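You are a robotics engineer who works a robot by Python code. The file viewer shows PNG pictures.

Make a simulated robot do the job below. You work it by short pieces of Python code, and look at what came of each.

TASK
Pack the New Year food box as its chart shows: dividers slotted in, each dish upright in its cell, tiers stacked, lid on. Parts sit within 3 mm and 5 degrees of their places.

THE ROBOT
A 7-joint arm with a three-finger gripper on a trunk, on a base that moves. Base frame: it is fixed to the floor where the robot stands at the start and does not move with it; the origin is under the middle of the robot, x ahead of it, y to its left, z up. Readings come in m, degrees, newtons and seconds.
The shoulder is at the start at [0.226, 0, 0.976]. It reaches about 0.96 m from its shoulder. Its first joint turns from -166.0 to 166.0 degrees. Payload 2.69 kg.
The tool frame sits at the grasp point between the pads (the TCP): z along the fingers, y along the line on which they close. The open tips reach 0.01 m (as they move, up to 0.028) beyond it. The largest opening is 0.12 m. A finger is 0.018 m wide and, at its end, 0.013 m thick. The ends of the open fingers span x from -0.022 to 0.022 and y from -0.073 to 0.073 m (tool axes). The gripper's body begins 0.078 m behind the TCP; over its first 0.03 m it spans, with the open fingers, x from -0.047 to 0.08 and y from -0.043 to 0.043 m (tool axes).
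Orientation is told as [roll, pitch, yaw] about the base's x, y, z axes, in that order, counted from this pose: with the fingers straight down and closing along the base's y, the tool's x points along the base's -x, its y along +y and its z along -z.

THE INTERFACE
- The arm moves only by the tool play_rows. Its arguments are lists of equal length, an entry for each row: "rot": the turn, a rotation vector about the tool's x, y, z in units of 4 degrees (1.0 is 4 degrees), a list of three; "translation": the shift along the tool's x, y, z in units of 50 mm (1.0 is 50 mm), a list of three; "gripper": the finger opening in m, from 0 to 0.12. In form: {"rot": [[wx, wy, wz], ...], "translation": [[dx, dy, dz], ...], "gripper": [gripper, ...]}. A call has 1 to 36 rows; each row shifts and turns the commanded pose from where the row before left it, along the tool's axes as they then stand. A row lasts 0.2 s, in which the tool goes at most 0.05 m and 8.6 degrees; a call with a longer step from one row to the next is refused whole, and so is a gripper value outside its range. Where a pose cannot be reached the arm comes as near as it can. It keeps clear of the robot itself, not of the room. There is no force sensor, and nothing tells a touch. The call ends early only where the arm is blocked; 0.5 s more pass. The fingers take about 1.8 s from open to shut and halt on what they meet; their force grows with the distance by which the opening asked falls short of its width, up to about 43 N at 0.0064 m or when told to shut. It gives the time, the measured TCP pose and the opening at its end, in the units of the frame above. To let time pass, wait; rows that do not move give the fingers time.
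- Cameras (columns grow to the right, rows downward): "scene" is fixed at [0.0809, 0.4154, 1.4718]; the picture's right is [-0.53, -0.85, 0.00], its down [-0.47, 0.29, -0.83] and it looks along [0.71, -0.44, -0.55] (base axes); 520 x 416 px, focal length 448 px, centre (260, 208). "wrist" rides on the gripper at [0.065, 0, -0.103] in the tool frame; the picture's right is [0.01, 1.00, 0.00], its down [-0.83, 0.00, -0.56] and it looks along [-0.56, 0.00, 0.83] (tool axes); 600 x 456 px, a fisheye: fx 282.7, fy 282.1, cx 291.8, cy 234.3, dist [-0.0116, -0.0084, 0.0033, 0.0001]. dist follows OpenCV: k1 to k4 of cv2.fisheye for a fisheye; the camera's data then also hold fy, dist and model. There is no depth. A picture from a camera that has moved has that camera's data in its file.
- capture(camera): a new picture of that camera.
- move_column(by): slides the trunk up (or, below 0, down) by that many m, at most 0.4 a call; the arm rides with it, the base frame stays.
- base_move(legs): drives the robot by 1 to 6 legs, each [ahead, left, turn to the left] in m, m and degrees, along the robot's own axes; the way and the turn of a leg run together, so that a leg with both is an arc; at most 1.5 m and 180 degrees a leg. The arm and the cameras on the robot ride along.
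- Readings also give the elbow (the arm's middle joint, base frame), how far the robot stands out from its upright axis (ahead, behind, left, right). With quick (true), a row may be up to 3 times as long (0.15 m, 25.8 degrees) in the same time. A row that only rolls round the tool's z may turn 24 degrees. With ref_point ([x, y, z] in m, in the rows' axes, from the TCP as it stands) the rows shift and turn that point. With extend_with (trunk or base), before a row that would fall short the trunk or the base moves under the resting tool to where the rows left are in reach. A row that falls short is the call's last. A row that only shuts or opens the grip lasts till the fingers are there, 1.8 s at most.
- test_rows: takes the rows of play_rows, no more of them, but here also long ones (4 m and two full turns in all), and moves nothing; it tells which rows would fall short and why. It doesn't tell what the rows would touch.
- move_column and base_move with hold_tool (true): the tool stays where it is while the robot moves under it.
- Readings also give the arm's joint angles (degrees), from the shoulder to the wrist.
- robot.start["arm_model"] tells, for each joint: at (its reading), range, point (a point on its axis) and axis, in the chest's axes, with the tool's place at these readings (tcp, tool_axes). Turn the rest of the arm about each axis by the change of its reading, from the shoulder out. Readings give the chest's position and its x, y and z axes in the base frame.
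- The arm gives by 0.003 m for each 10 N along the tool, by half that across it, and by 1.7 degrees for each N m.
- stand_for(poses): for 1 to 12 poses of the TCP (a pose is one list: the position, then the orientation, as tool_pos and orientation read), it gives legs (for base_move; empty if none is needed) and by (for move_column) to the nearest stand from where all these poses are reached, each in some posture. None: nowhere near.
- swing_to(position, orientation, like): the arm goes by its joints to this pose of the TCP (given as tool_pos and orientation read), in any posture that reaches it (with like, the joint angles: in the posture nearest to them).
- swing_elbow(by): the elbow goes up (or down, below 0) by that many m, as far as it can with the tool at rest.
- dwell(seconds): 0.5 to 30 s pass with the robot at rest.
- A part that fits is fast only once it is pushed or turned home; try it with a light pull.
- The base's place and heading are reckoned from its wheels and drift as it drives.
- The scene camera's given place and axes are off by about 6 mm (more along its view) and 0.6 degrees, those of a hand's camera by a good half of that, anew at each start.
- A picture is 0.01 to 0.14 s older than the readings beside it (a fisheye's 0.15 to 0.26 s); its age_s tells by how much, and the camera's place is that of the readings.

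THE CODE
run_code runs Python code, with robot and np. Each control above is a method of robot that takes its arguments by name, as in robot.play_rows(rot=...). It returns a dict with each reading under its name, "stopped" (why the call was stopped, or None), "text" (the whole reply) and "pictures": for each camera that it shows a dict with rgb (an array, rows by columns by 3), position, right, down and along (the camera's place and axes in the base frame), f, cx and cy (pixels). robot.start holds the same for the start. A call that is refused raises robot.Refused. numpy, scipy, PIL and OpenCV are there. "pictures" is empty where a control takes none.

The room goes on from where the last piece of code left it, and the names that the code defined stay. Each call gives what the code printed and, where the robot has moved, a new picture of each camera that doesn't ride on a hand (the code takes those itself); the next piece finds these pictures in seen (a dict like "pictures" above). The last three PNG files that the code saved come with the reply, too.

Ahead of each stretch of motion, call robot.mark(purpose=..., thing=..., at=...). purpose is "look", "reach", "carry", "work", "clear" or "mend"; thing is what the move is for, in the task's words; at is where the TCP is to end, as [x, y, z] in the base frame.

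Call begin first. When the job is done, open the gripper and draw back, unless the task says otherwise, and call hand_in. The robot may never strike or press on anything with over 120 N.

Request:
begin()

```text
The code runs in /workdir/runs/start0.
time: 0.0
tool_pos: [0.4319, -0.2386, 1.013]
orientation: [0.0, 0.0, -0.1]
opening: 0.1198
joint angles: [110.9, 102.7, -50.0, 120.9, 124.3, -115.2, 22.4]
elbow: [0.1298, -0.3311, 1.0781]
trunk travel left (down, up): [-0.553, 0.06]
robot x, y, heading: [0.0034, 0.0008, -0.1]
stands out: [0.48, 0.306, 0.306, 0.407]
chest position: [0.1256, 0.0, 0.9758]
chest axes: [[1.0, 0.0, 0.0], [0.0, 1.0, 0.0], [0.0, 0.0, 1.0]]
at 0 s; pictures: scene
```

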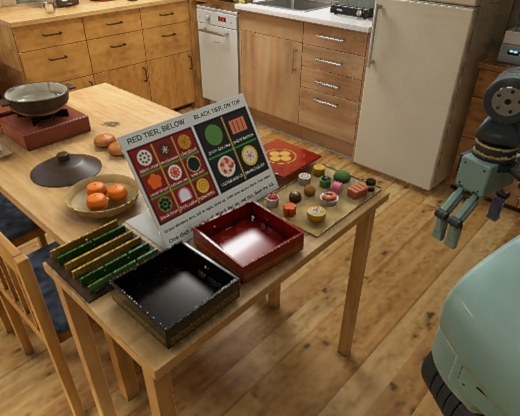

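```python
from PIL import Image
import cv2, json
print(robot.start.keys())
print(robot.start['arm_model'])
s=robot.capture(camera='scene'); w=robot.capture(camera='wrist')
print(s['text']); print(w['text'])
for k,p in list(s['pictures'].items())+list(w['pictures'].items()):
    print(k,{a:b for a,b in p.items() if a!='rgb'})
S0=s['pictures']['scene']; W0=w['pictures']['wrist']
Image.fromarray(S0['rgb']).crop((20,70,400,370)).resize((1520,1200),Image.LANCZOS).save('s.png')
Image.fromarray(W0['rgb']).resize((1200,912),Image.LANCZOS).save('w.png')
```

```text
dict_keys(['stopped', 'text', 'time', 'tool_pos', 'orientation', 'opening', 'joint angles', 'elbow', 'trunk travel left (down, up)', 'robot x, y, heading', 'stands out', 'chest position', 'chest axes', 'pictures', 'arm_model'])
{'at': [110.92, 102.67, -50.01, 120.85, 124.27, -115.16, 22.41], 'range': [[-164.0, 164.0], [-66.0, 124.0], [-147.0, 147.0], [2.0, 147.0], [-164.0, 164.0], [-115.0, 115.0], [-172.0, 172.0]], 'point': [[0.1, 0.0, 0.1], [0.1, 0.0, 0.0], [0.0624, -0.0984, 0.0237], [0.0016, -0.3331, 0.1011], [0.1012, -0.3235, 0.1681], [0.3059, -0.2389, 0.2723], [0.306, -0.2389, 0.2023]], 'axis': [[0.0, 0.0, -1.0], [-0.9341, 0.3571, 0.0], [-0.3484, -0.9113, 0.2193], [-0.5403, 0.3864, 0.7475], [0.8363, 0.3454, 0.4259], [0.3816, -0.9243, 0.0003], [0.0008, -0.0001, -1.0]], 'slides': [False, False, False, False, False, False, False], 'tcp': [0.3061, -0.2389, 0.0369], 'tool_axes': [[-1.0, -0.0004, -0.0008], [-0.0004, 1.0, -0.0001], [0.0008, -0.0001, -1.0]]}
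taken
taken
scene {'position': array([0.0809, 0.4154, 1.4718]), 'right': array([-0.5286, -0.8488,  0.    ]), 'down': array([-0.4697,  0.2925, -0.833 ]), 'along': array([ 0.7071, -0.4404, -0.5533]), 'f': 447.9, 'cx': 260.0, 'cy': 208.0, 'age_s': 0.066}
wrist {'position': array([ 0.3675, -0.2401,  1.1152]), 'right': array([-0.0038,  1.    , -0.0013]), 'down': array([0.8307, 0.0039, 0.5568]), 'along': array([ 0.5568,  0.001 , -0.8307]), 'f': 282.7, 'cx': 291.8, 'cy': 234.3, 'fy': 282.1, 'dist': array([-0.0116, -0.0084,  0.0033,  0.0001]), 'model': 'fisheye', 'age_s': 0.23}
at 0 s; pictures: s.png, w.png
```

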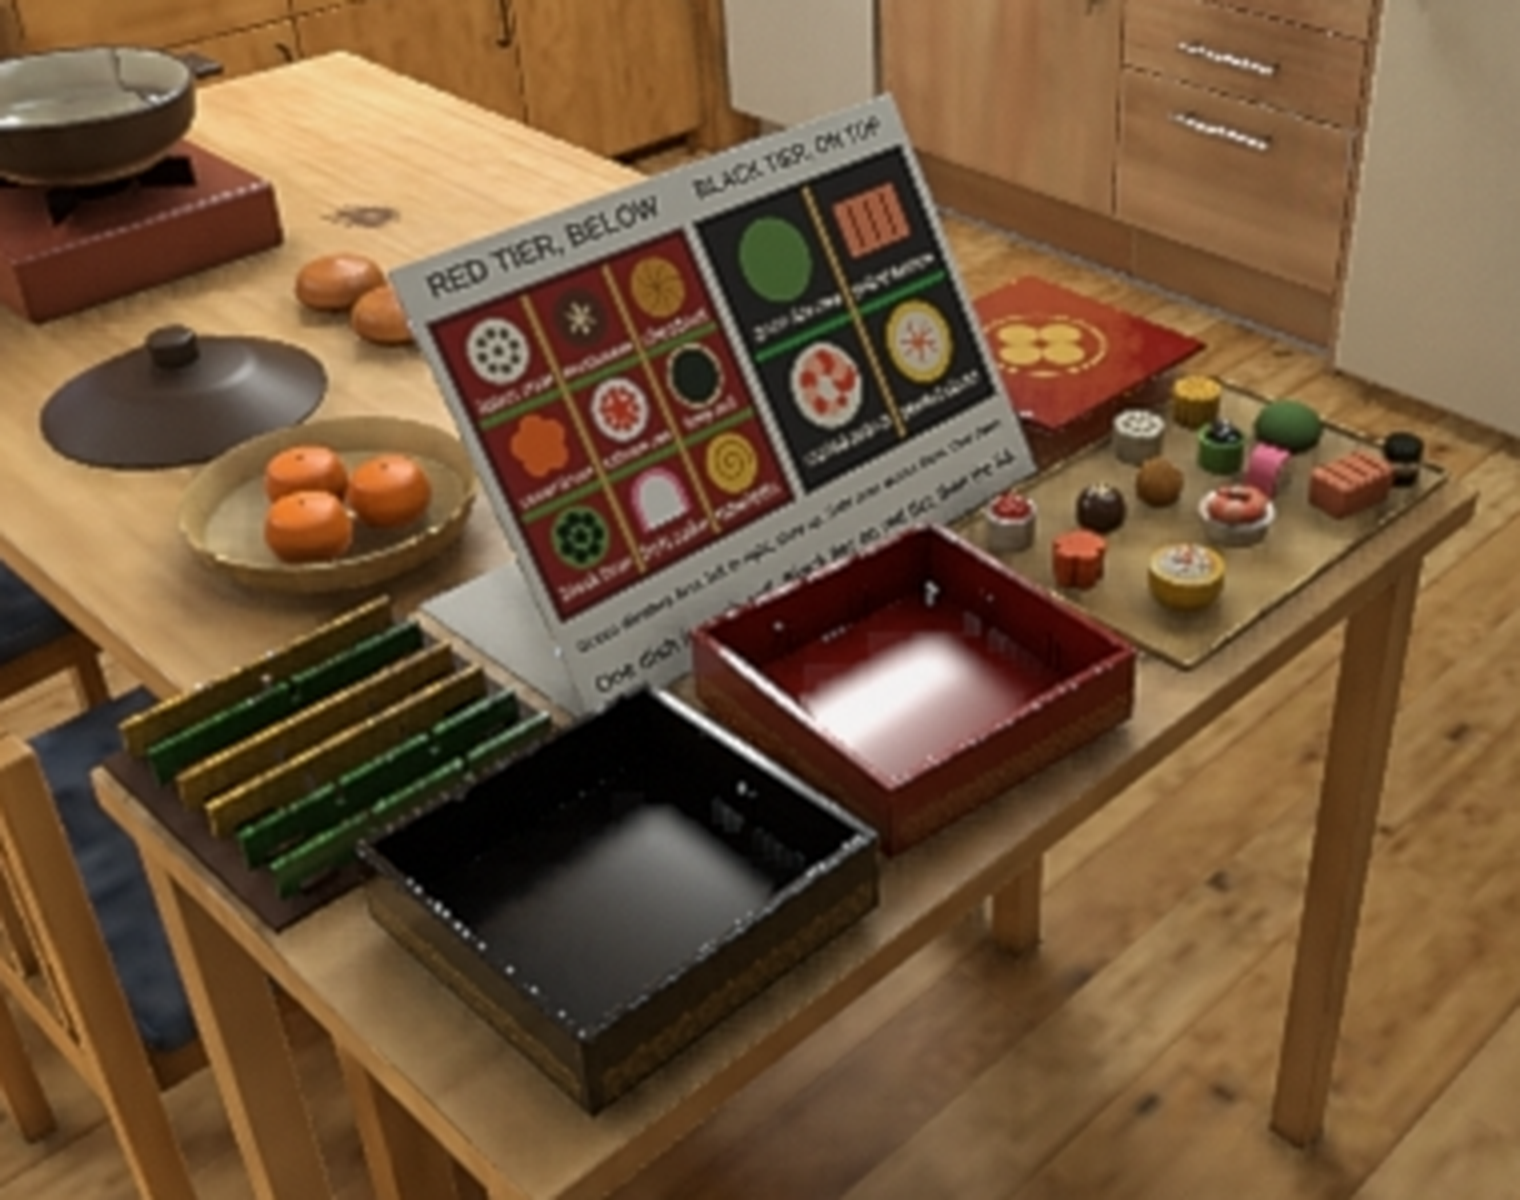

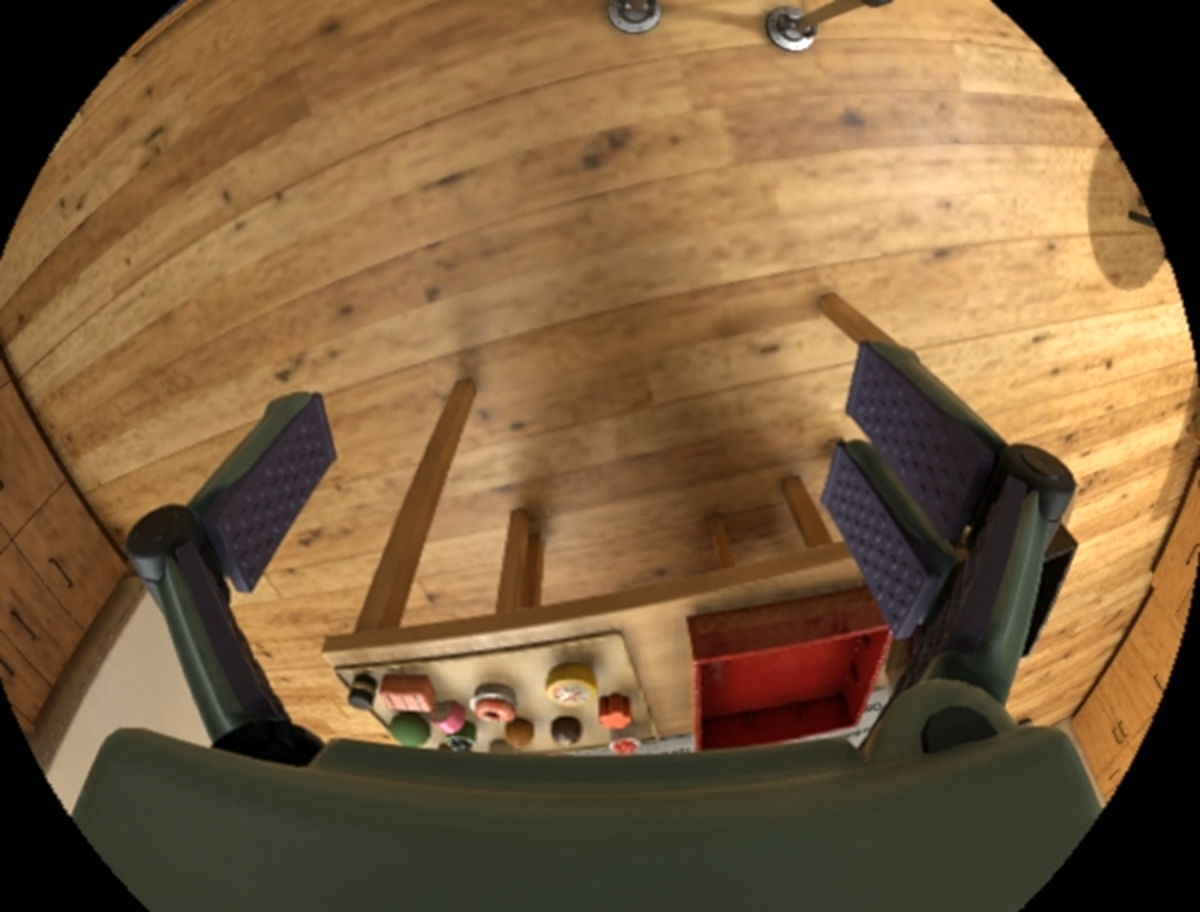

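```python
from scipy.spatial.transform import Rotation as Rot
from scipy.optimize import least_squares
np.set_printoptions(precision=4,suppress=True,linewidth=150)
def camR(p):
    M=np.array([p['right'],p['down'],p['along']]).T
    U,_,Vt=np.linalg.svd(M); return U@Vt
def ray(p,uv):
    uv=np.atleast_2d(np.array(uv,float))
    if p.get('model')=='fisheye':
        x=(uv[:,0]-p['cx'])/p['f']; y=(uv[:,1]-p['cy'])/p['fy']
        td=np.hypot(x,y); t=td.copy(); k=p['dist']
        for _ in range(10):
            t=td/(1+k[0]*t**2+k[1]*t**4+k[2]*t**6+k[3]*t**8)
        s=np.sin(t)/np.maximum(td,1e-9)
        d=np.c_[x*s,y*s,np.cos(t)]
    else:
        d=np.c_[(uv[:,0]-p['cx'])/p['f'],(uv[:,1]-p['cy'])/p['f'],np.ones(len(uv))]
        d/=np.linalg.norm(d,axis=1)[:,None]
    return d@camR(p).T
def proj(p,X):
    X=np.atleast_2d(np.array(X,float)); c=(X-p['position'])@camR(p)
    if p.get('model')=='fisheye':
        r=np.hypot(c[:,0],c[:,1]); t=np.arctan2(r,c[:,2]); k=p['dist']
        td=t*(1+k[0]*t**2+k[1]*t**4+k[2]*t**6+k[3]*t**8)
        s=td/np.maximum(r,1e-12)
        return np.c_[p['cx']+p['f']*c[:,0]*s,p['cy']+p['fy']*c[:,1]*s]
    return np.c_[p['cx']+p['f']*c[:,0]/c[:,2],p['cy']+p['f']*c[:,1]/c[:,2]]
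def onz(p,uv,z):
    d=ray(p,uv); t=(z-p['position'][2])/d[:,2]
    return p['position']+d*t[:,None]
def tri(obs):
    A=np.zeros((3,3));b=np.zeros(3)
    for p,uv in obs:
        d=ray(p,uv)[0]; M=np.eye(3)-np.outer(d,d); A+=M; b+=M@p['position']
    X=np.linalg.solve(A,b)
    return X,[np.round(proj(p,X)[0]-uv,1) for p,uv in obs]
sc=lambda u,v:((u+.5)/4-.5+20,(v+.5)/4-.5+70)
wc=lambda u,v:((u+.5)/2-.5,(v+.5)/2-.5)
for n,a,b in [('red top near right',(1133,648),(695,660)),('red bottom near right',(1131,718),(689,618)),('table corner',(1476,492),(325,652)),('yuzu',(1187,562),(571,692)),('carrot',(1079,545),(615,715)),('tray corner',(1187,668),(620,633))]:
    print(n,*tri([(S0,sc(*a)),(W0,wc(*b))]))
ims=[robot.capture(camera='scene')['pictures']['scene']['rgb'].astype(float) for _ in range(6)]
print(np.std(ims,axis=0).mean())
Sm=np.mean(ims,axis=0).astype(np.uint8)
Image.fromarray(Sm).crop((110,85,290,255)).resize((1440,1360),Image.BICUBIC).save('s.png')
```

```text
red top near right [ 0.7741 -0.1404  0.8151] [array([0.1, 0.4]), array([-0.1,  0.5])]
red bottom near right [ 0.7713 -0.1396  0.7646] [array([-0.1, -0.3]), array([ 0. , -0.4])]
table corner [ 0.8644 -0.5362  0.7532] [array([-0. , -0.2]), array([ 0.1, -0.3])]
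yuzu [ 0.8614 -0.2522  0.7894] [array([0. , 0.3]), array([-0.1,  0.3])]
carrot [ 0.9214 -0.2048  0.784 ] [array([0.1, 1. ]), array([-0.3,  1.2])]
tray corner [ 0.7965 -0.204   0.7612] [array([-0. , -0.1]), array([ 0. , -0.1])]
0.6619125974604775
at 0 s; pictures: s.png
```

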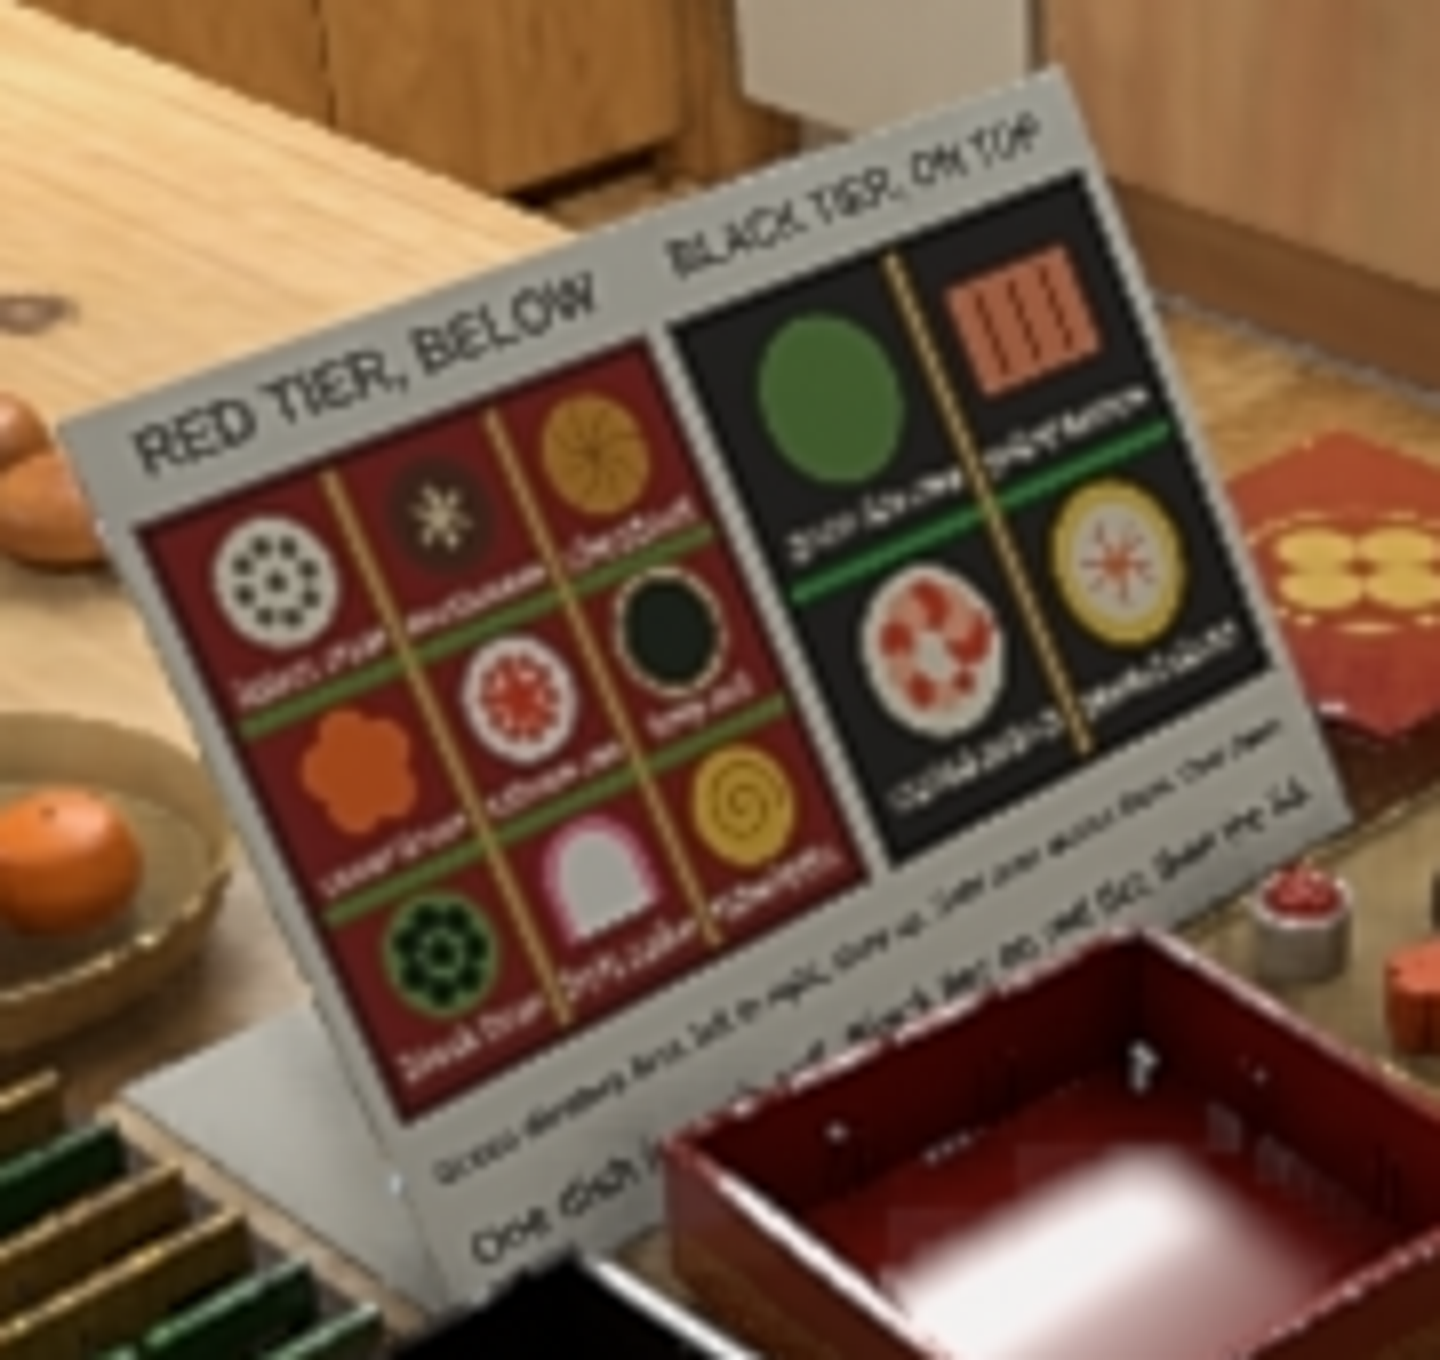

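```python
def P(n,uv,z): print(n,onz(S0,sc(*uv),z)[0])
for n,uv in [('red nl',(890,790)),('red nr',(1133,648)),('red fr',(930,525)),('red fl',(695,632)),('blk nl',(588,1040)),('blk nr',(878,830)),('blk fr',(645,688)),('blk fl',(358,848))]: P(n,uv,0.815)
for n,uv in [('tab nl',(525,1205)),('tab nr',(1476,492)),('tab fl',(92,772)),('chart bl',(590,715)),('chart br',(1038,468)),('blk bot',(594,1114)),('red bot',(893,855)),('rack',(277,929)),('rack',(103,765))]: P(n,uv,0.76)
for n,uv in [('d1',(273,868)),('d1',(548,712)),('d2',(240,832)),('d2',(512,692)),('d3',(208,805)),('d3',(480,668)),('d4',(180,778)),('d4',(450,645)),('d5',(150,750)),('d5',(418,622)),('d6',(122,724)),('d6',(388,598))]: P(n,uv,0.80)
for n,uv in [('lid',(1203,343)),('lid',(1025,277)),('lid',(1055,430))]: P(n,uv,0.785)
def ortho(p,z,xr,yr,res):
    xs=np.arange(xr[1],xr[0],-res); ys=np.arange(yr[1],yr[0],-res)
    Y,X=np.meshgrid(ys,xs); uv=proj(p,np.c_[X.ravel(),Y.ravel(),np.full(X.size,z)]).astype(np.float32)
    return cv2.remap(p['rgb'],uv[:,0].reshape(X.shape),uv[:,1].reshape(X.shape),cv2.INTER_CUBIC)
o=ortho(dict(S0,rgb=Sm),0.785,(0.55,1.35),(-0.65,0.5),0.0008)
for x in np.arange(0.6,1.35,0.1):
    r=int((1.35-x)/0.0008); cv2.line(o,(0,r),(o.shape[1],r),(0,255,255),1); cv2.putText(o,'%.1f'%x,(2,r-3),0,0.6,(255,255,255),1)
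for y in np.arange(-0.6,0.5,0.1):
    r=int((0.5-y)/0.0008); cv2.line(o,(r,0),(r,o.shape[0]),(0,255,255),1); cv2.putText(o,'%.1f'%y,(r+2,15),0,0.6,(255,255,255),1)
Image.fromarray(o).save('o.png')
```

```text
red nl [0.7406 0.0511 0.815 ]
red nr [ 0.7756 -0.1413  0.815 ]
red fr [ 0.9612 -0.1077  0.815 ]
red fl [0.933  0.0799 0.815 ]
blk nl [0.6621 0.2604 0.815 ]
blk nr [0.7159 0.0728 0.815 ]
blk fr [0.897  0.1291 0.815 ]
blk fl [0.8497 0.3142 0.815 ]
tab nl [0.6338 0.3097 0.76  ]
tab nr [ 0.856  -0.5263  0.76  ]
tab fl [1.066  0.4233 0.76  ]
chart bl [0.958  0.1458 0.76  ]
chart br [ 1.0607 -0.2645  0.76  ]
blk bot [0.6656 0.2626 0.76  ]
red bot [0.7463 0.0472 0.76  ]
rack [0.8736 0.3619 0.76  ]
rack [1.0694 0.4164 0.76  ]
d1 [0.8759 0.3551 0.8   ]
d1 [0.9247 0.1812 0.8   ]
d2 [0.9142 0.3632 0.8   ]
d2 [0.9547 0.1927 0.8   ]
d3 [0.9464 0.373  0.8   ]
d3 [0.9882 0.201  0.8   ]
d4 [0.9786 0.3812 0.8   ]
d4 [1.0212 0.209  0.8   ]
d5 [1.0136 0.3906 0.8   ]
d5 [1.0562 0.2183 0.8   ]
d6 [1.0474 0.3997 0.8   ]
d6 [1.0929 0.2265 0.8   ]
lid [ 1.123  -0.4731  0.785 ]
lid [ 1.3111 -0.4183  0.785 ]
lid [ 1.0668 -0.2838  0.785 ]
at 0 s; pictures: o.png
```

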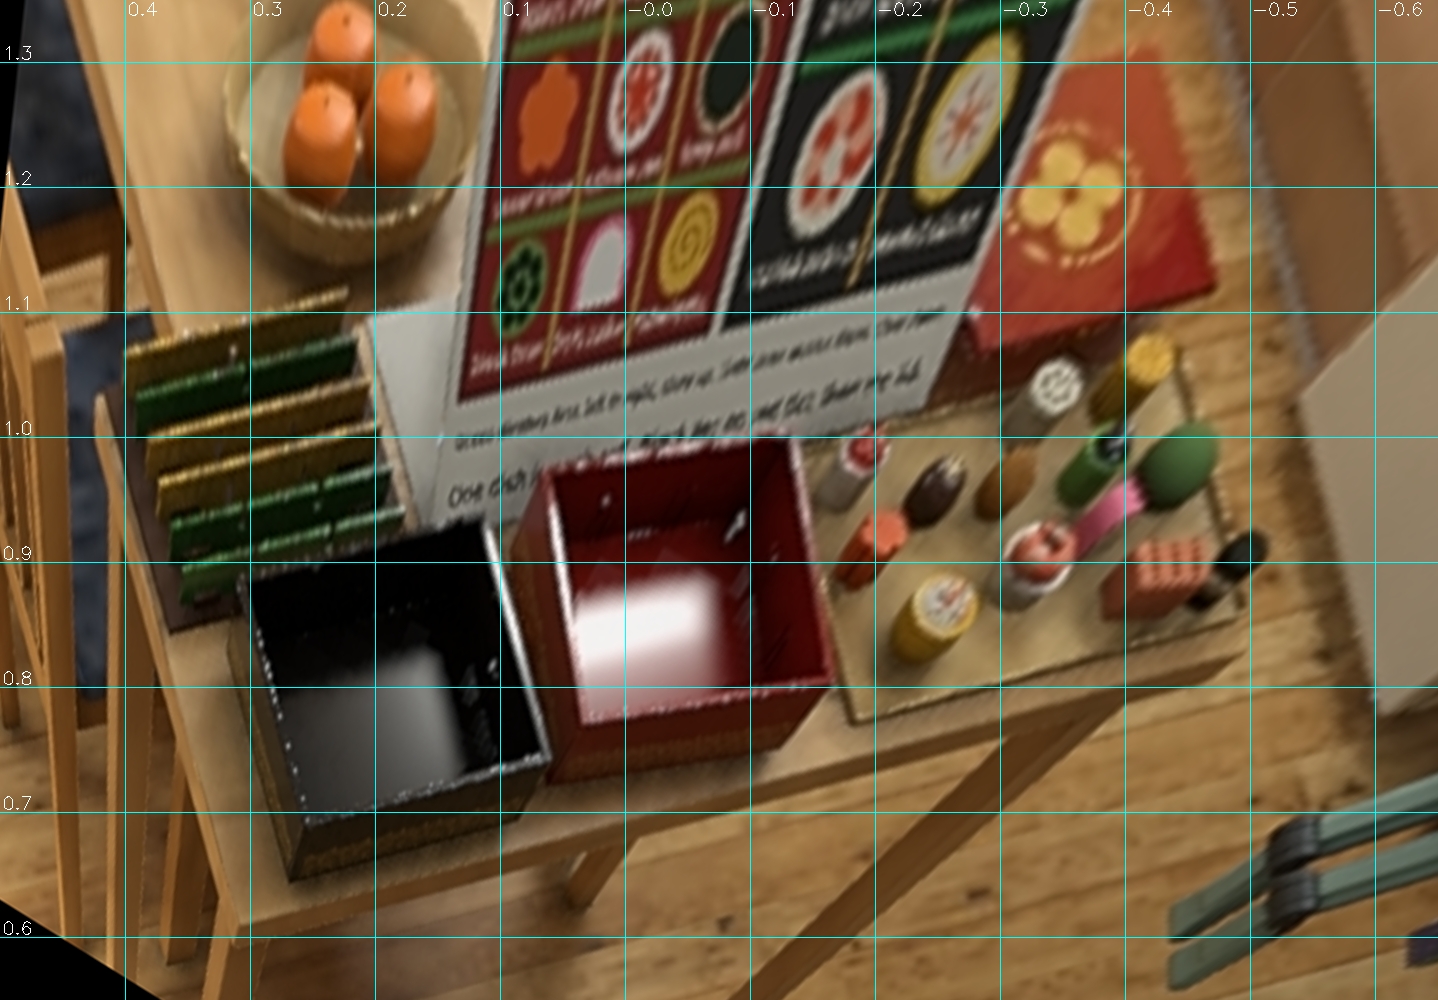

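```python
AM=robot.start['arm_model']
R0=np.diag([-1.,1,-1])
def ori2R(o): return Rot.from_euler('xyz',o,degrees=True).as_matrix()@R0
def R2ori(R): return Rot.from_matrix(R@R0).as_euler('xyz',degrees=True)
def fk(q):
    T=np.eye(4); pts=[]
    for i in range(7):
        a=np.array(AM['axis'][i]);a/=np.linalg.norm(a);p=np.array(AM['point'][i])
        pts.append((T@np.r_[p,1])[:3])
        Ri=Rot.from_rotvec(a*np.radians(q[i]-AM['at'][i])).as_matrix()
        Ti=np.eye(4);Ti[:3,:3]=Ri;Ti[:3,3]=p-Ri@p; T=T@Ti
    return (T@np.r_[AM['tcp'],1])[:3],T[:3,:3]@np.array(AM['tool_axes']).T,np.array(pts)
lo,hi=np.array(AM['range']).T
def ik(p,R,q0,w=0.0002):
    q0=np.clip(q0,lo+.5,hi-.5)
    def f(q):
        a,B,_=fk(q); return np.r_[(a-p)*10,Rot.from_matrix(B@R.T).as_rotvec(),w*(q-q0)]
    r=least_squares(f,q0,bounds=(lo,hi)); return r.x,np.linalg.norm(r.fun[:6])
ub,vb=0.279,-0.27
q=np.array(AM['at'])
for n,u,v,z,yaw in [('start',.71,-.51,1.0,0),('over red',.8,-.25,.95,-30),('d1',.939,.026,.81,-90),('d1+',.939,.026,.81,90),('d6',1.115,.026,.81,-90),('d6up',1.115,.026,.9,-90),('red',.785,-.25,.81,-90),('red',.785,-.25,.81,90),('red near',.755,-.25,.8,0),('blk',.8,-.015,.81,-90),('blk',.8,-.015,.81,90),('tray',.73,-.68,.8,0),('tray',.9,-.665,.8,0)]:
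    p=np.array([u-ub-0.1256,v-vb,z-0.9758]); qq,e=ik(p,ori2R([0,0,yaw]),q)
    print(n,yaw,np.round(qq),round(e,4),fk(qq)[2][3]+[ub+.1256,vb,.9758])
    if n in('start','over red'): q=qq
Image.fromarray(Sm).crop((250,120,400,245)).resize((1350,1125),Image.BICUBIC).save('s.png')
```

```text
start 0 [ 112.  102.  -51.  122.  123. -114.   22.] 0.0 [ 0.4025 -0.604   1.0699]
over red -30 [ 78. 124. -63. 131. 132. -85.  89.] 0.0002 [ 0.5938 -0.5471  1.1905]
d1 -90 [  13.  114. -102.   97.  113.  -77.  168.] 0.0003 [ 0.8356 -0.3136  1.115 ]
d1+ 90 [ 15. 103. -91.  97. 103. -87.  -8.] 0.0003 [ 0.853  -0.3252  1.0559]
d6 -90 [  -1.  101. -100.   50.  105.  -89.  140.] 0.0005 [ 0.8582 -0.2288  1.0403]
d6up -90 [ -4. 107. -98.  42. 108. -97. 137.] 0.0007 [ 0.8462 -0.2095  1.0783]
red -90 [ 73. 124. -85. 144. 115. -66. 157.] 0.0003 [ 0.6231 -0.5443  1.1796]
red 90 [ 70. 102. -79. 144. 106. -87. -15.] 0.0003 [ 0.657  -0.588   1.0565]
red near 0 [ 73. 113. -83. 147. 111. -76.  73.] 0.0559 [ 0.6368 -0.5751  1.1183]
blk -90 [ 24. 124. -98. 122. 123. -65. 172.] 0.1429 [ 0.7947 -0.3587  1.1729]
blk 90 [ 23. 106. -87. 125. 105. -83.  11.] 0.0002 [ 0.8355 -0.3733  1.0791]
tray 0 [117. 104. -91. 110. 103. -85.  -8.] 0.0003 [ 0.3786 -0.5983  1.0606]
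tray 0 [ 90. 103. -94.  89. 103. -86.  -1.] 0.0003 [ 0.5413 -0.6216  1.0525]
at 0 s; pictures: s.png
```

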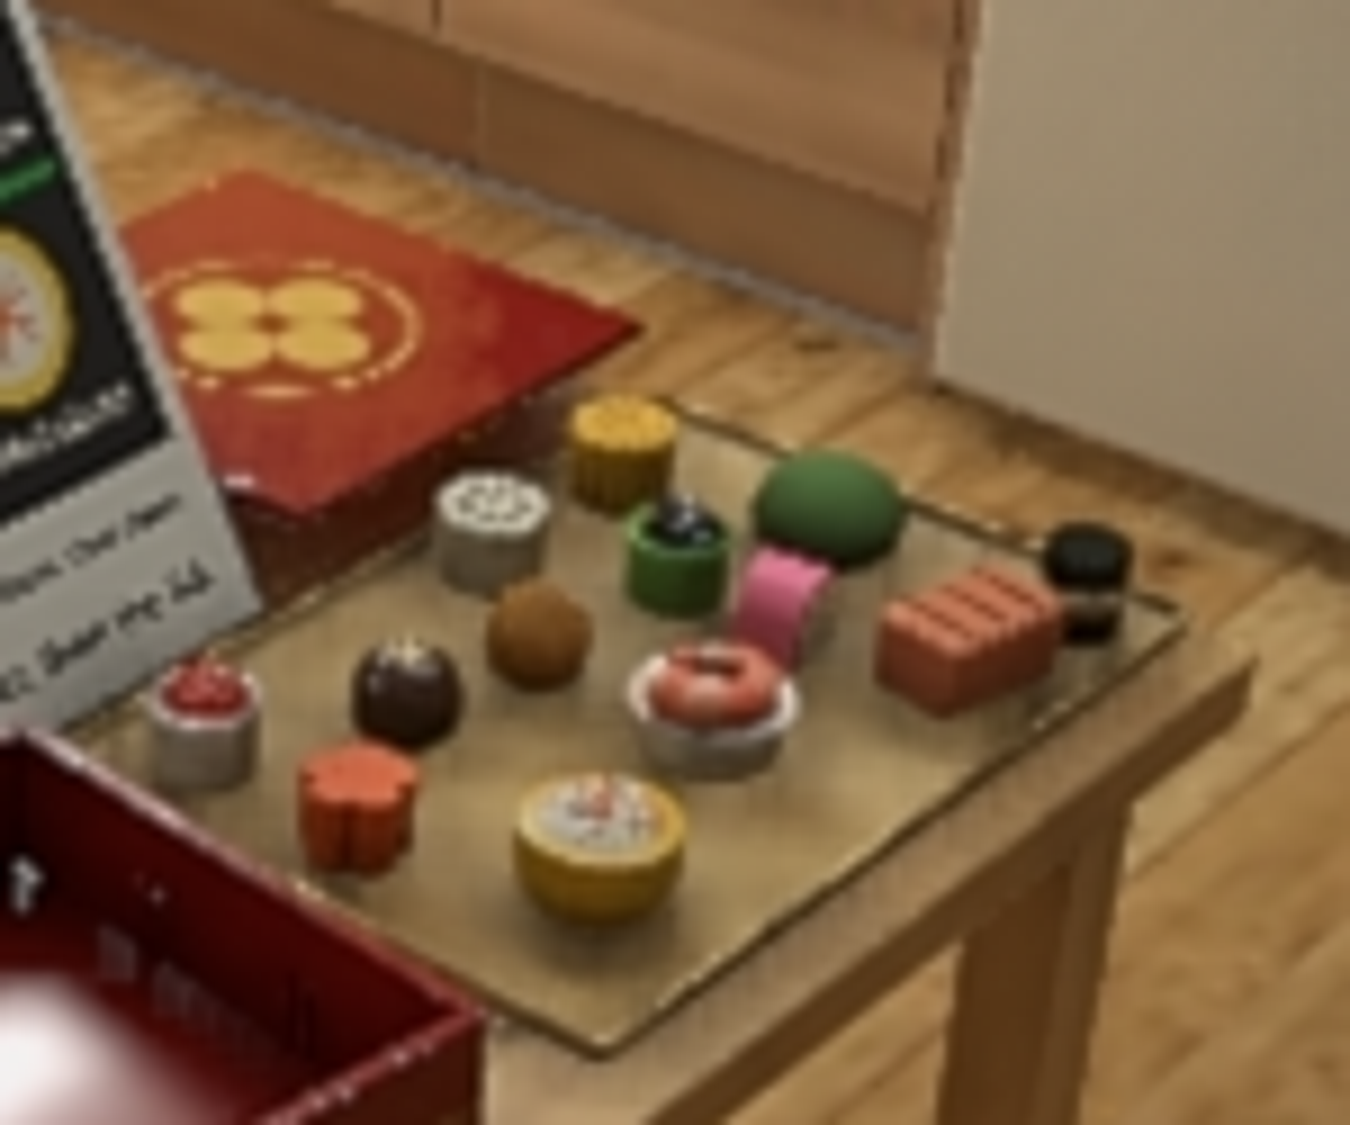

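```python
TH=np.radians(15.0); U=np.array([np.cos(TH),np.sin(TH),0]); V=np.array([-np.sin(TH),np.cos(TH),0]); Z=np.array([0,0,1.])
TB=np.c_[U,V,Z]
def B(u,v,z): return TB@np.array([u,v,z])
def Tb(X): return np.asarray(X)@TB
ub,vb=0.235,-0.24
d=B(ub,vb,0)[:2]-np.array([0.0034,0.0008]); th=TH+np.radians(0.1)
Vm=np.array([[np.sin(th),-(1-np.cos(th))],[1-np.cos(th),np.sin(th)]])/th
leg=np.linalg.solve(Vm,d); print(leg)
robot.mark(purpose='reach',thing='green divider',at=B(ub+0.43,vb-0.24,1.013).tolist())
st=robot.base_move(legs=[[float(leg[0]),float(leg[1]),15.1]]); print(st['text'])
PICS={}
def snap(name,n=3,save=True):
    ps=[robot.capture(camera='wrist')['pictures']['wrist'] for _ in range(n+1)][1:]
    p=dict(ps[-1]); p['rgb']=np.mean([a['rgb'] for a in ps],axis=0).round().astype(np.uint8)
    p['tp']=np.array(st['tool_pos']); p['to']=np.array(st['orientation']); p['open']=st['opening']
    PICS[name]=p
    if save: Image.fromarray(p['rgb']).resize((1500,1140),Image.BICUBIC).save('w.png')
    return p
snap('a1');
```

```text
[ 0.2614 -0.2085]
time: 2.5
tool_pos: [0.7632, -0.2897, 1.013]
orientation: [0.0, 0.0, 15.4]
opening: 0.1198
joint angles: [110.9, 102.7, -50.0, 120.9, 124.3, -115.2, 22.4]
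elbow: [0.496, -0.4588, 1.0782]
trunk travel left (down, up): [-0.553, 0.06]
robot x, y, heading: [0.2811, -0.1721, 15.3]
stands out: [0.481, 0.306, 0.306, 0.407]
chest position: [0.4049, -0.14, 0.9759]
chest axes: [[0.9646, 0.2638, -0.0002], [-0.2638, 0.9646, 0.0002], [0.0003, -0.0001, 1.0]]
at 2 s; pictures: scene, w.png
```

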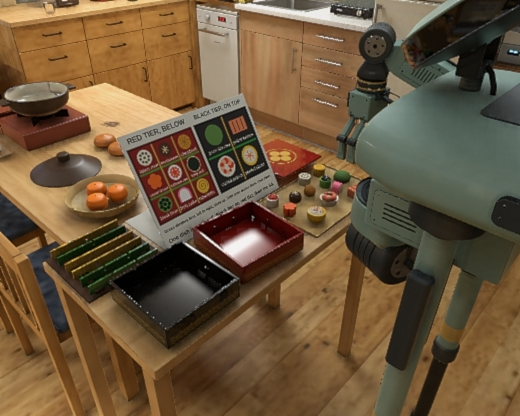

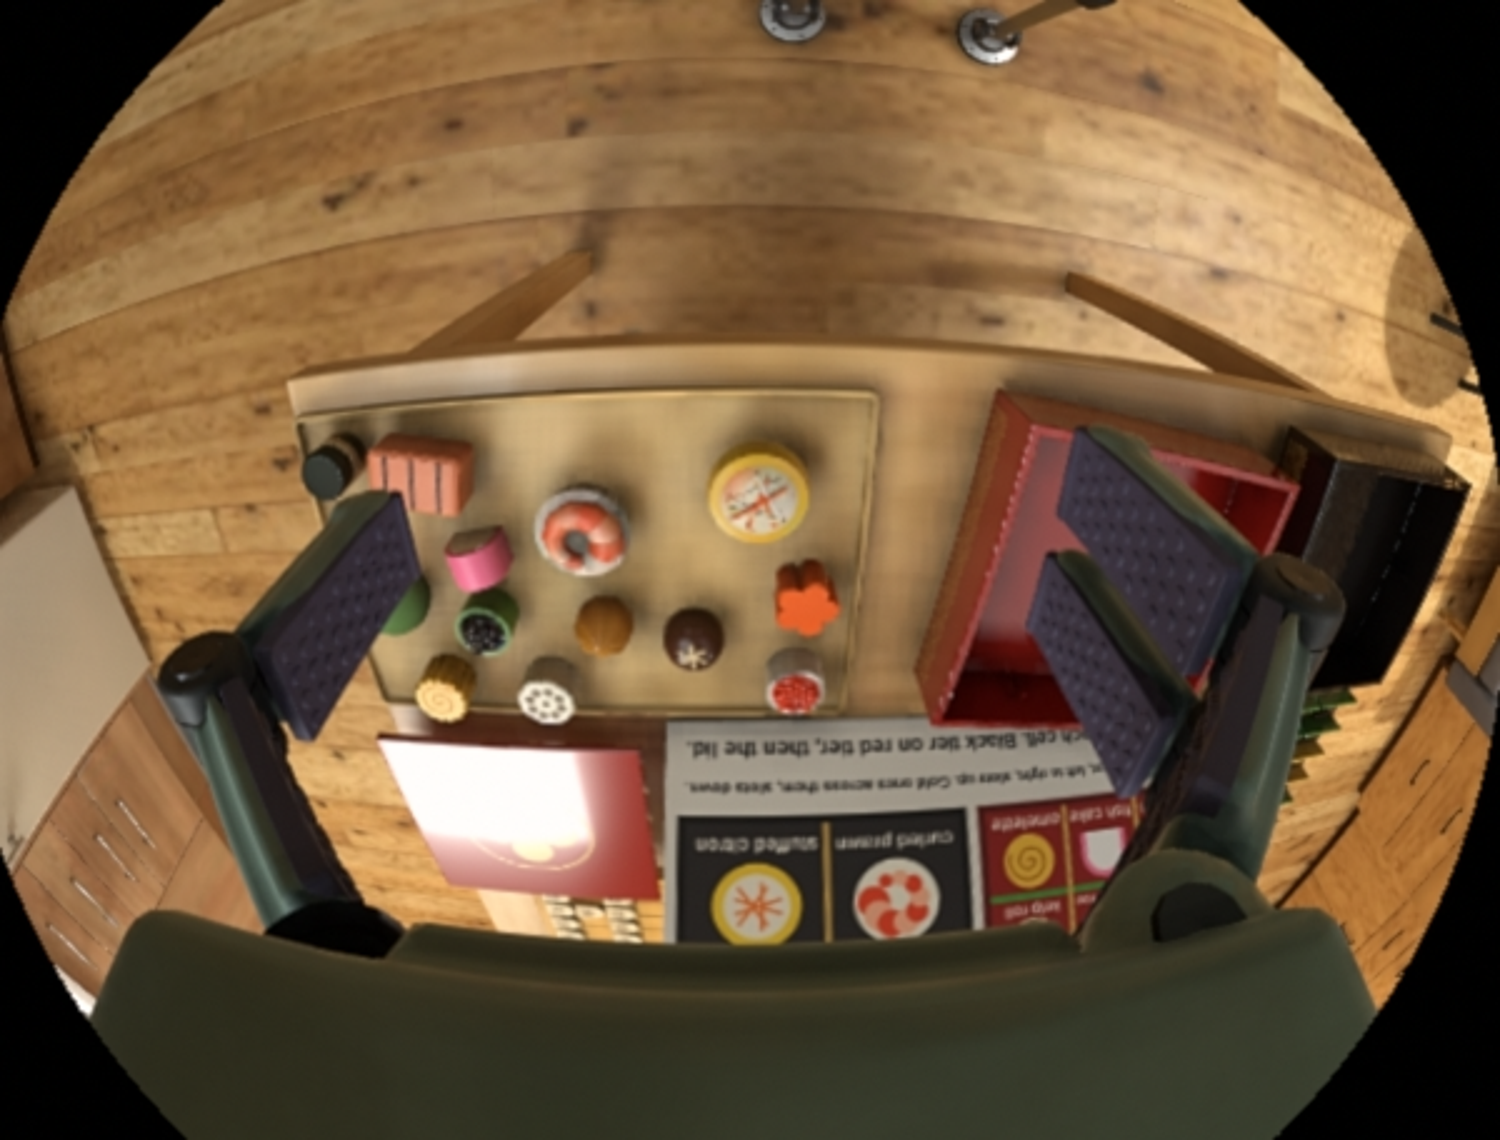

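```python
from scipy.spatial.transform import Slerp
def RY(yaw,roll=0,pitch=0):
    # tool rotation for a yaw counted in the table frame
    return TB@ori2R([roll,pitch,yaw])
GR=0.12
def cur(): return np.array(st['tool_pos']),ori2R(st['orientation'])
def plan(wps,start=None,g0=None):
    # wps: (pos, R, grip, step[m per row])
    p,R=start if start is not None else cur(); g=GR if g0 is None else g0
    poses=[]
    for w in wps:
        p1,R1,g1=np.array(w[0],float),w[1],w[2]; step=w[3] if len(w)>3 else 0.04
        rv=Rot.from_matrix(R.T@R1).as_rotvec()
        n=int(max(1,np.ceil(np.linalg.norm(p1-p)/step-1e-6),np.ceil(np.degrees(np.linalg.norm(rv))/8.3)))
        for i in range(1,n+1):
            s=i/n; poses.append((p+(p1-p)*s,R@Rot.from_rotvec(rv*s).as_matrix(),g+(g1-g)*s))
        p,R,g=p1,R1,g1
    return poses
def rows(poses,start=None):
    p,R=start if start is not None else cur(); rot=[];tr=[];gr=[]
    for p1,R1,g in poses:
        tr.append((R.T@(p1-p)/0.05).tolist()); rot.append((np.degrees(Rot.from_matrix(R.T@R1).as_rotvec())/4).tolist()); gr.append(float(np.clip(g,0,0.12)))
        p,R=p1,R1
    return dict(rot=rot,translation=tr,gripper=gr)
def show():
    p,R=cur(); print('t',st['time'],'uvz',Tb(p),'ori',np.round(R2ori(TB.T@R),2),'open',st['opening'],'q',st['joint angles'],'chest z',st['chest position'][2],'stopped',st['stopped'])
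def play(poses):
    global st,GR
    st=robot.play_rows(**rows(poses)); GR=poses[-1][2]; show()
    return st
def go(*wps): return play(plan(wps))
def test(*wps): print(robot.test_rows(**rows(plan(wps)))['text'])
show()
w=[(B(0.795,-0.25,0.905),RY(0),0.12)]
test(*w,(B(0.80,-0.04,0.91),RY(45),0.07),(B(0.939,0.026,0.87),RY(90),0.025))
robot.mark(purpose='reach',thing='green divider',at=w[0][0].tolist())
go(*w); snap('a2');
```

```text
t 2.5 uvz [ 0.6622 -0.4774  1.013 ] ori [0.  0.  0.4] open 0.1198 q [110.9, 102.7, -50.0, 120.9, 124.3, -115.2, 22.4] chest z 0.9759 stopped None
every row is in reach
t 4.6 uvz [ 0.797  -0.2482  0.9058] ori [-0.1  0.  -0.2] open 0.1198 q [71.3, 109.0, -69.8, 127.7, 117.3, -93.5, 61.3] chest z 0.9743 stopped None
at 5 s; pictures: scene, w.png
```

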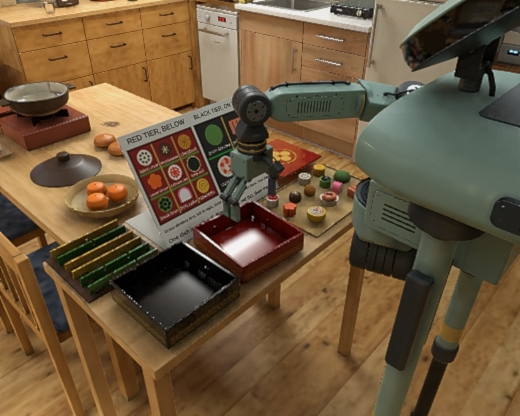

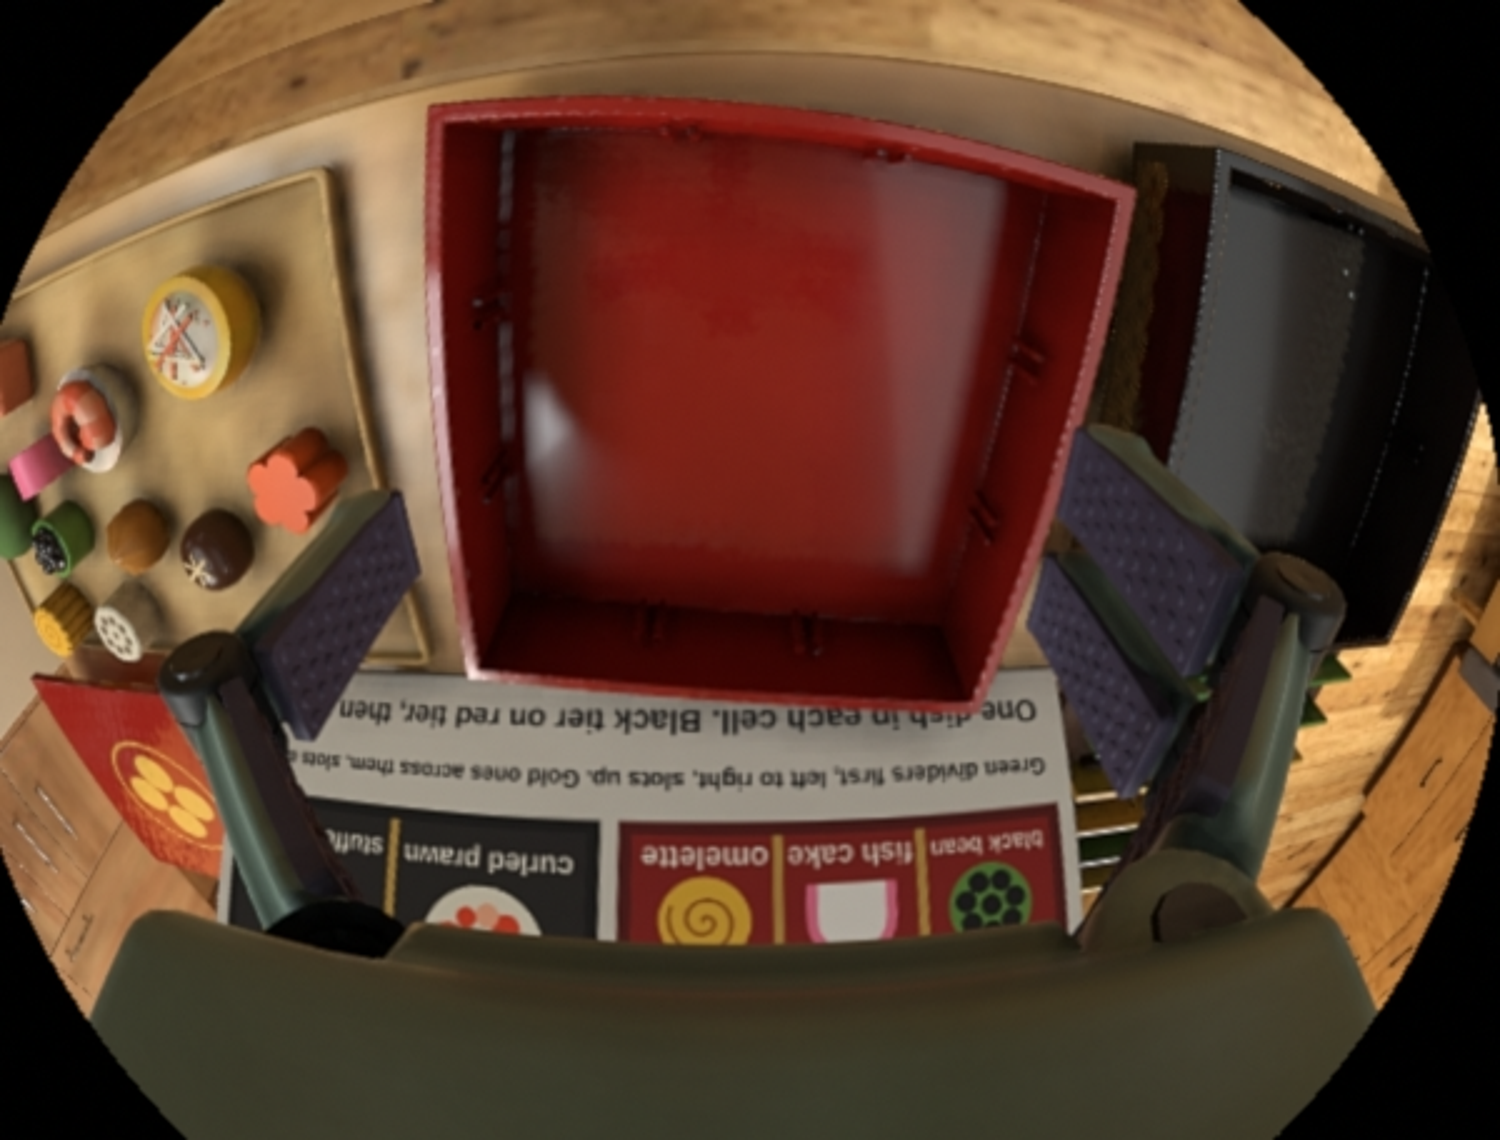

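```python
def crop(name,box,fn='c.png',gamma=1.0,k=None,pts=None,lines=None):
    p=PICS[name] if isinstance(name,str) else name
    x0,y0,x1,y1=box; k=k or max(1,int(min(1500/(x1-x0),1200/(y1-y0))))
    im=(255*(p['rgb']/255.)**gamma).astype(np.uint8)[y0:y1,x0:x1]
    im=cv2.resize(im,None,fx=k,fy=k,interpolation=cv2.INTER_CUBIC)
    T=lambda q:(int(round((q[0]-x0+.5)*k-.5)),int(round((q[1]-y0+.5)*k-.5)))
    for x in range((x0//10+1)*10,x1,10):
        X=T((x,0))[0]; cv2.line(im,(X,0),(X,6),(255,255,0),1)
        if x%20==0: cv2.putText(im,str(x),(X-14,20),0,0.45,(255,255,0),1)
    for y in range((y0//10+1)*10,y1,10):
        Y=T((0,y))[1]; cv2.line(im,(0,Y),(6,Y),(255,255,0),1)
        if y%20==0: cv2.putText(im,str(y),(8,Y+4),0,0.45,(255,255,0),1)
    if pts is not None:
        for q in pts: cv2.circle(im,T(q),3,(0,255,255),1)
    if lines is not None:
        for L in lines:
            for a,b in zip(L[:-1],L[1:]): cv2.line(im,T(a),T(b),(0,255,255),1)
    Image.fromarray(im).save(fn); print(fn,'k',k,'origin',x0,y0)
w=[(B(0.79,-0.03,0.905),RY(35),0.09)]
robot.mark(purpose='reach',thing='green divider',at=w[0][0].tolist())
go(*w); snap('a3',save=False)
crop('a2',(160,25,470,300),'c.png',0.6)
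crop('a3',(100,0,520,390),'d.png',0.5)
```

```text
t 6.1 uvz [ 0.7885 -0.0294  0.9044] ori [-0.1 -0.2 35.2] open 0.0901 q [32.0, 108.8, -74.4, 119.2, 113.8, -93.8, 55.7] chest z 0.9773 stopped None
c.png k 4 origin 160 25
d.png k 3 origin 100 0
at 6 s; pictures: scene, c.png, d.png
```

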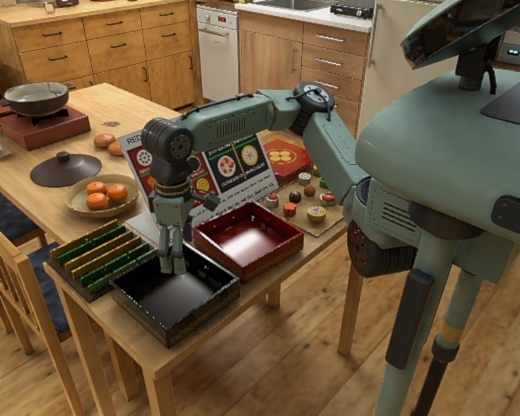

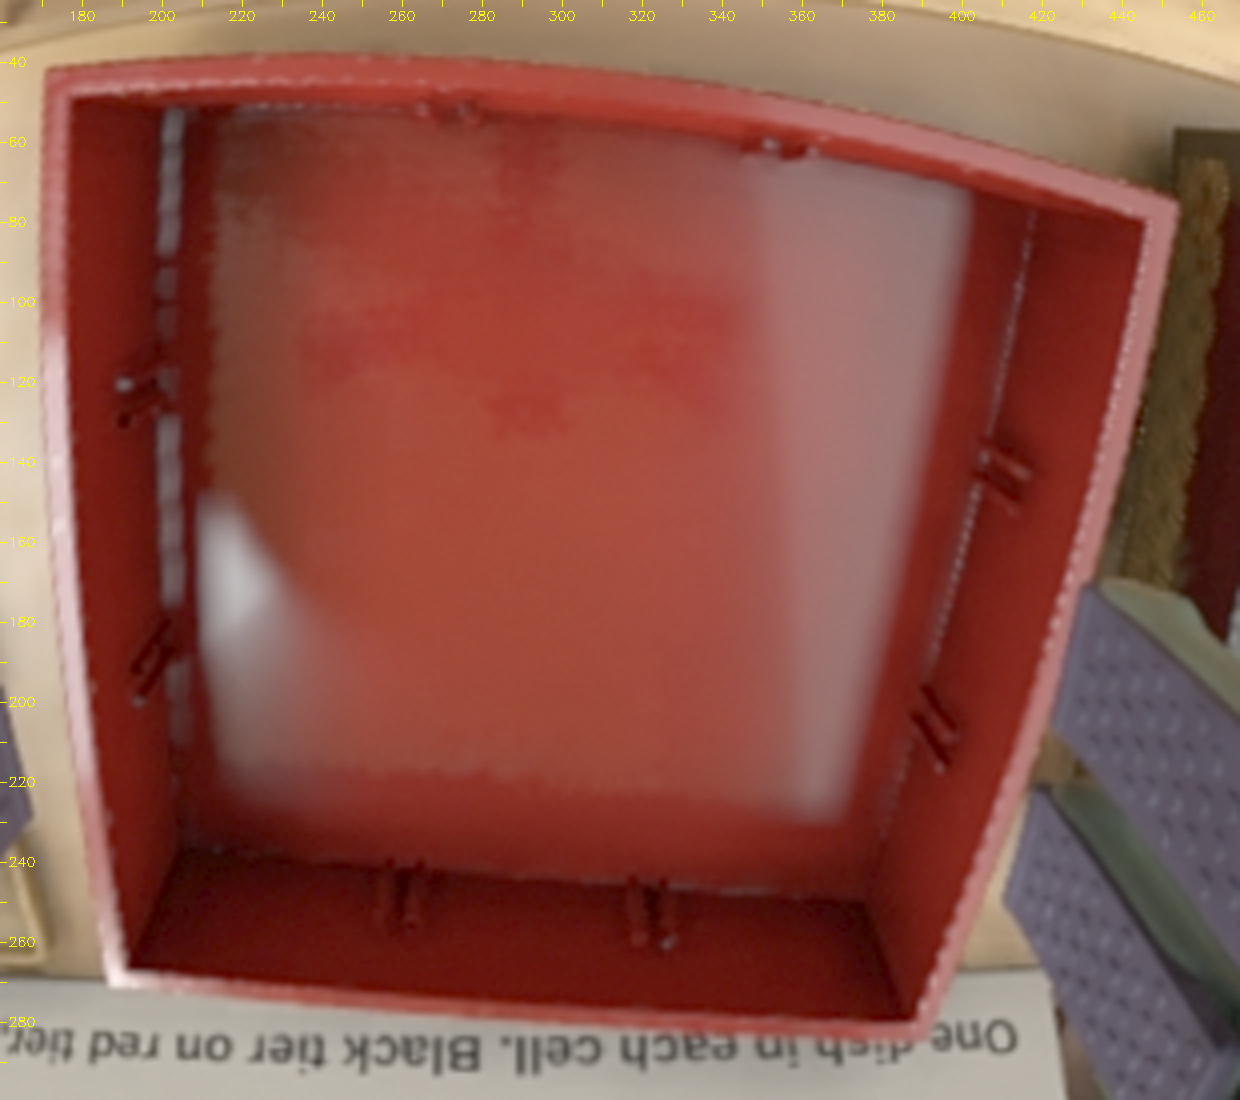

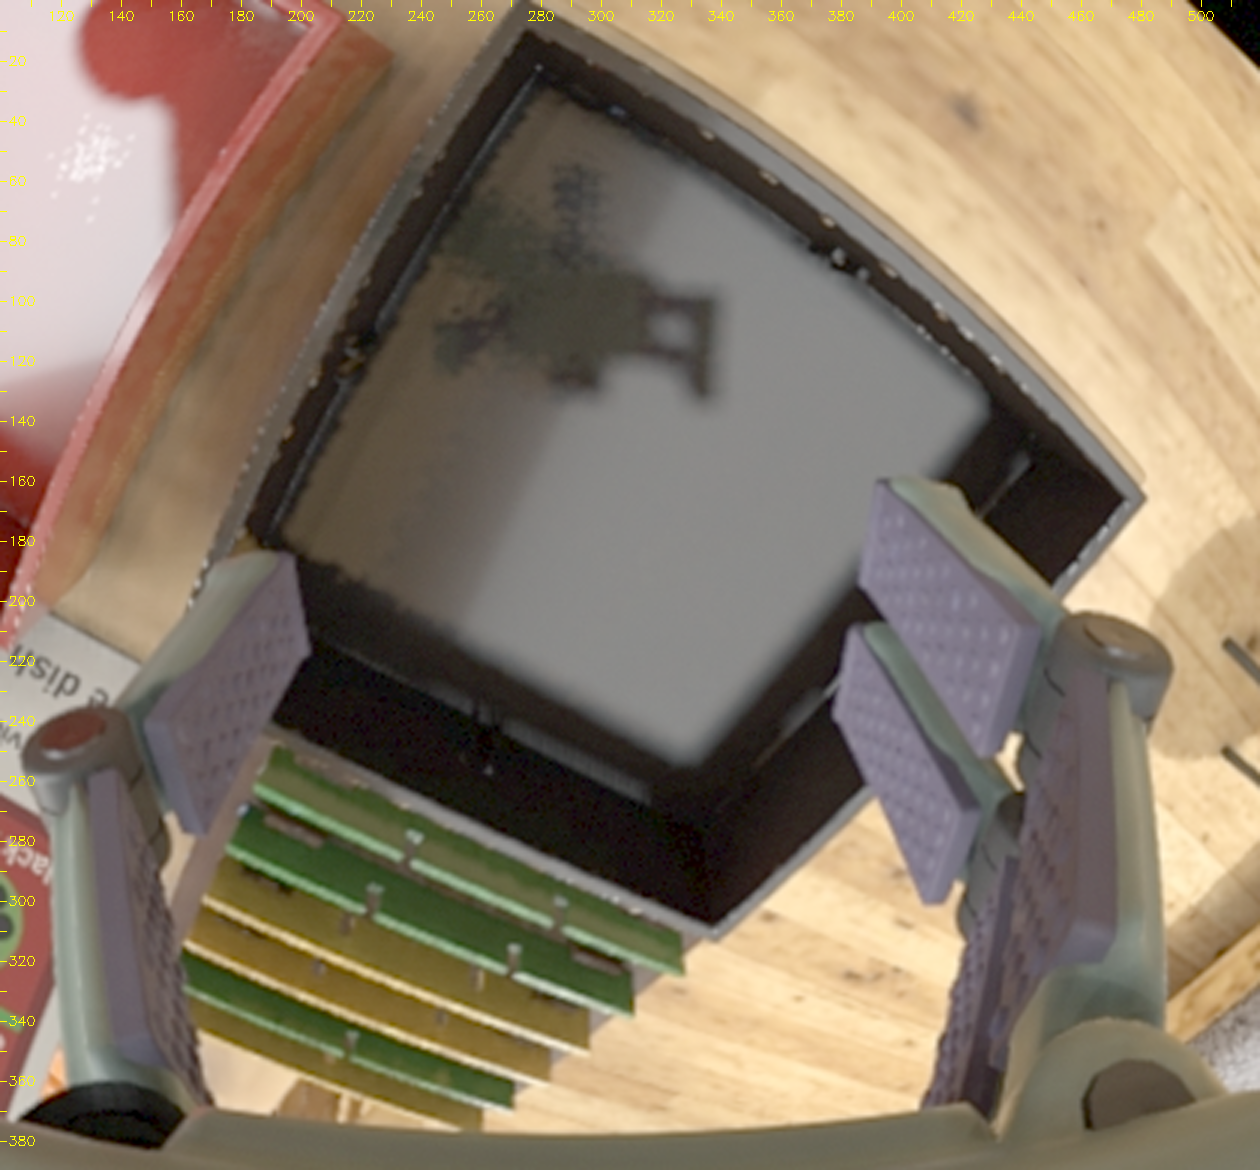

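```python
w=[(B(0.939,0.018,0.872),RY(90),0.026)]
robot.mark(purpose='reach',thing='green divider',at=w[0][0].tolist())
go(*w); snap('a4');
```

```text
t 8.9 uvz [0.9382 0.0177 0.8716] ori [-0.1  0.  90.1] open 0.0259 q [17.9, 100.8, -81.5, 89.1, 100.8, -98.5, -16.9] chest z 0.9752 stopped None
at 9 s; pictures: scene, w.png
```

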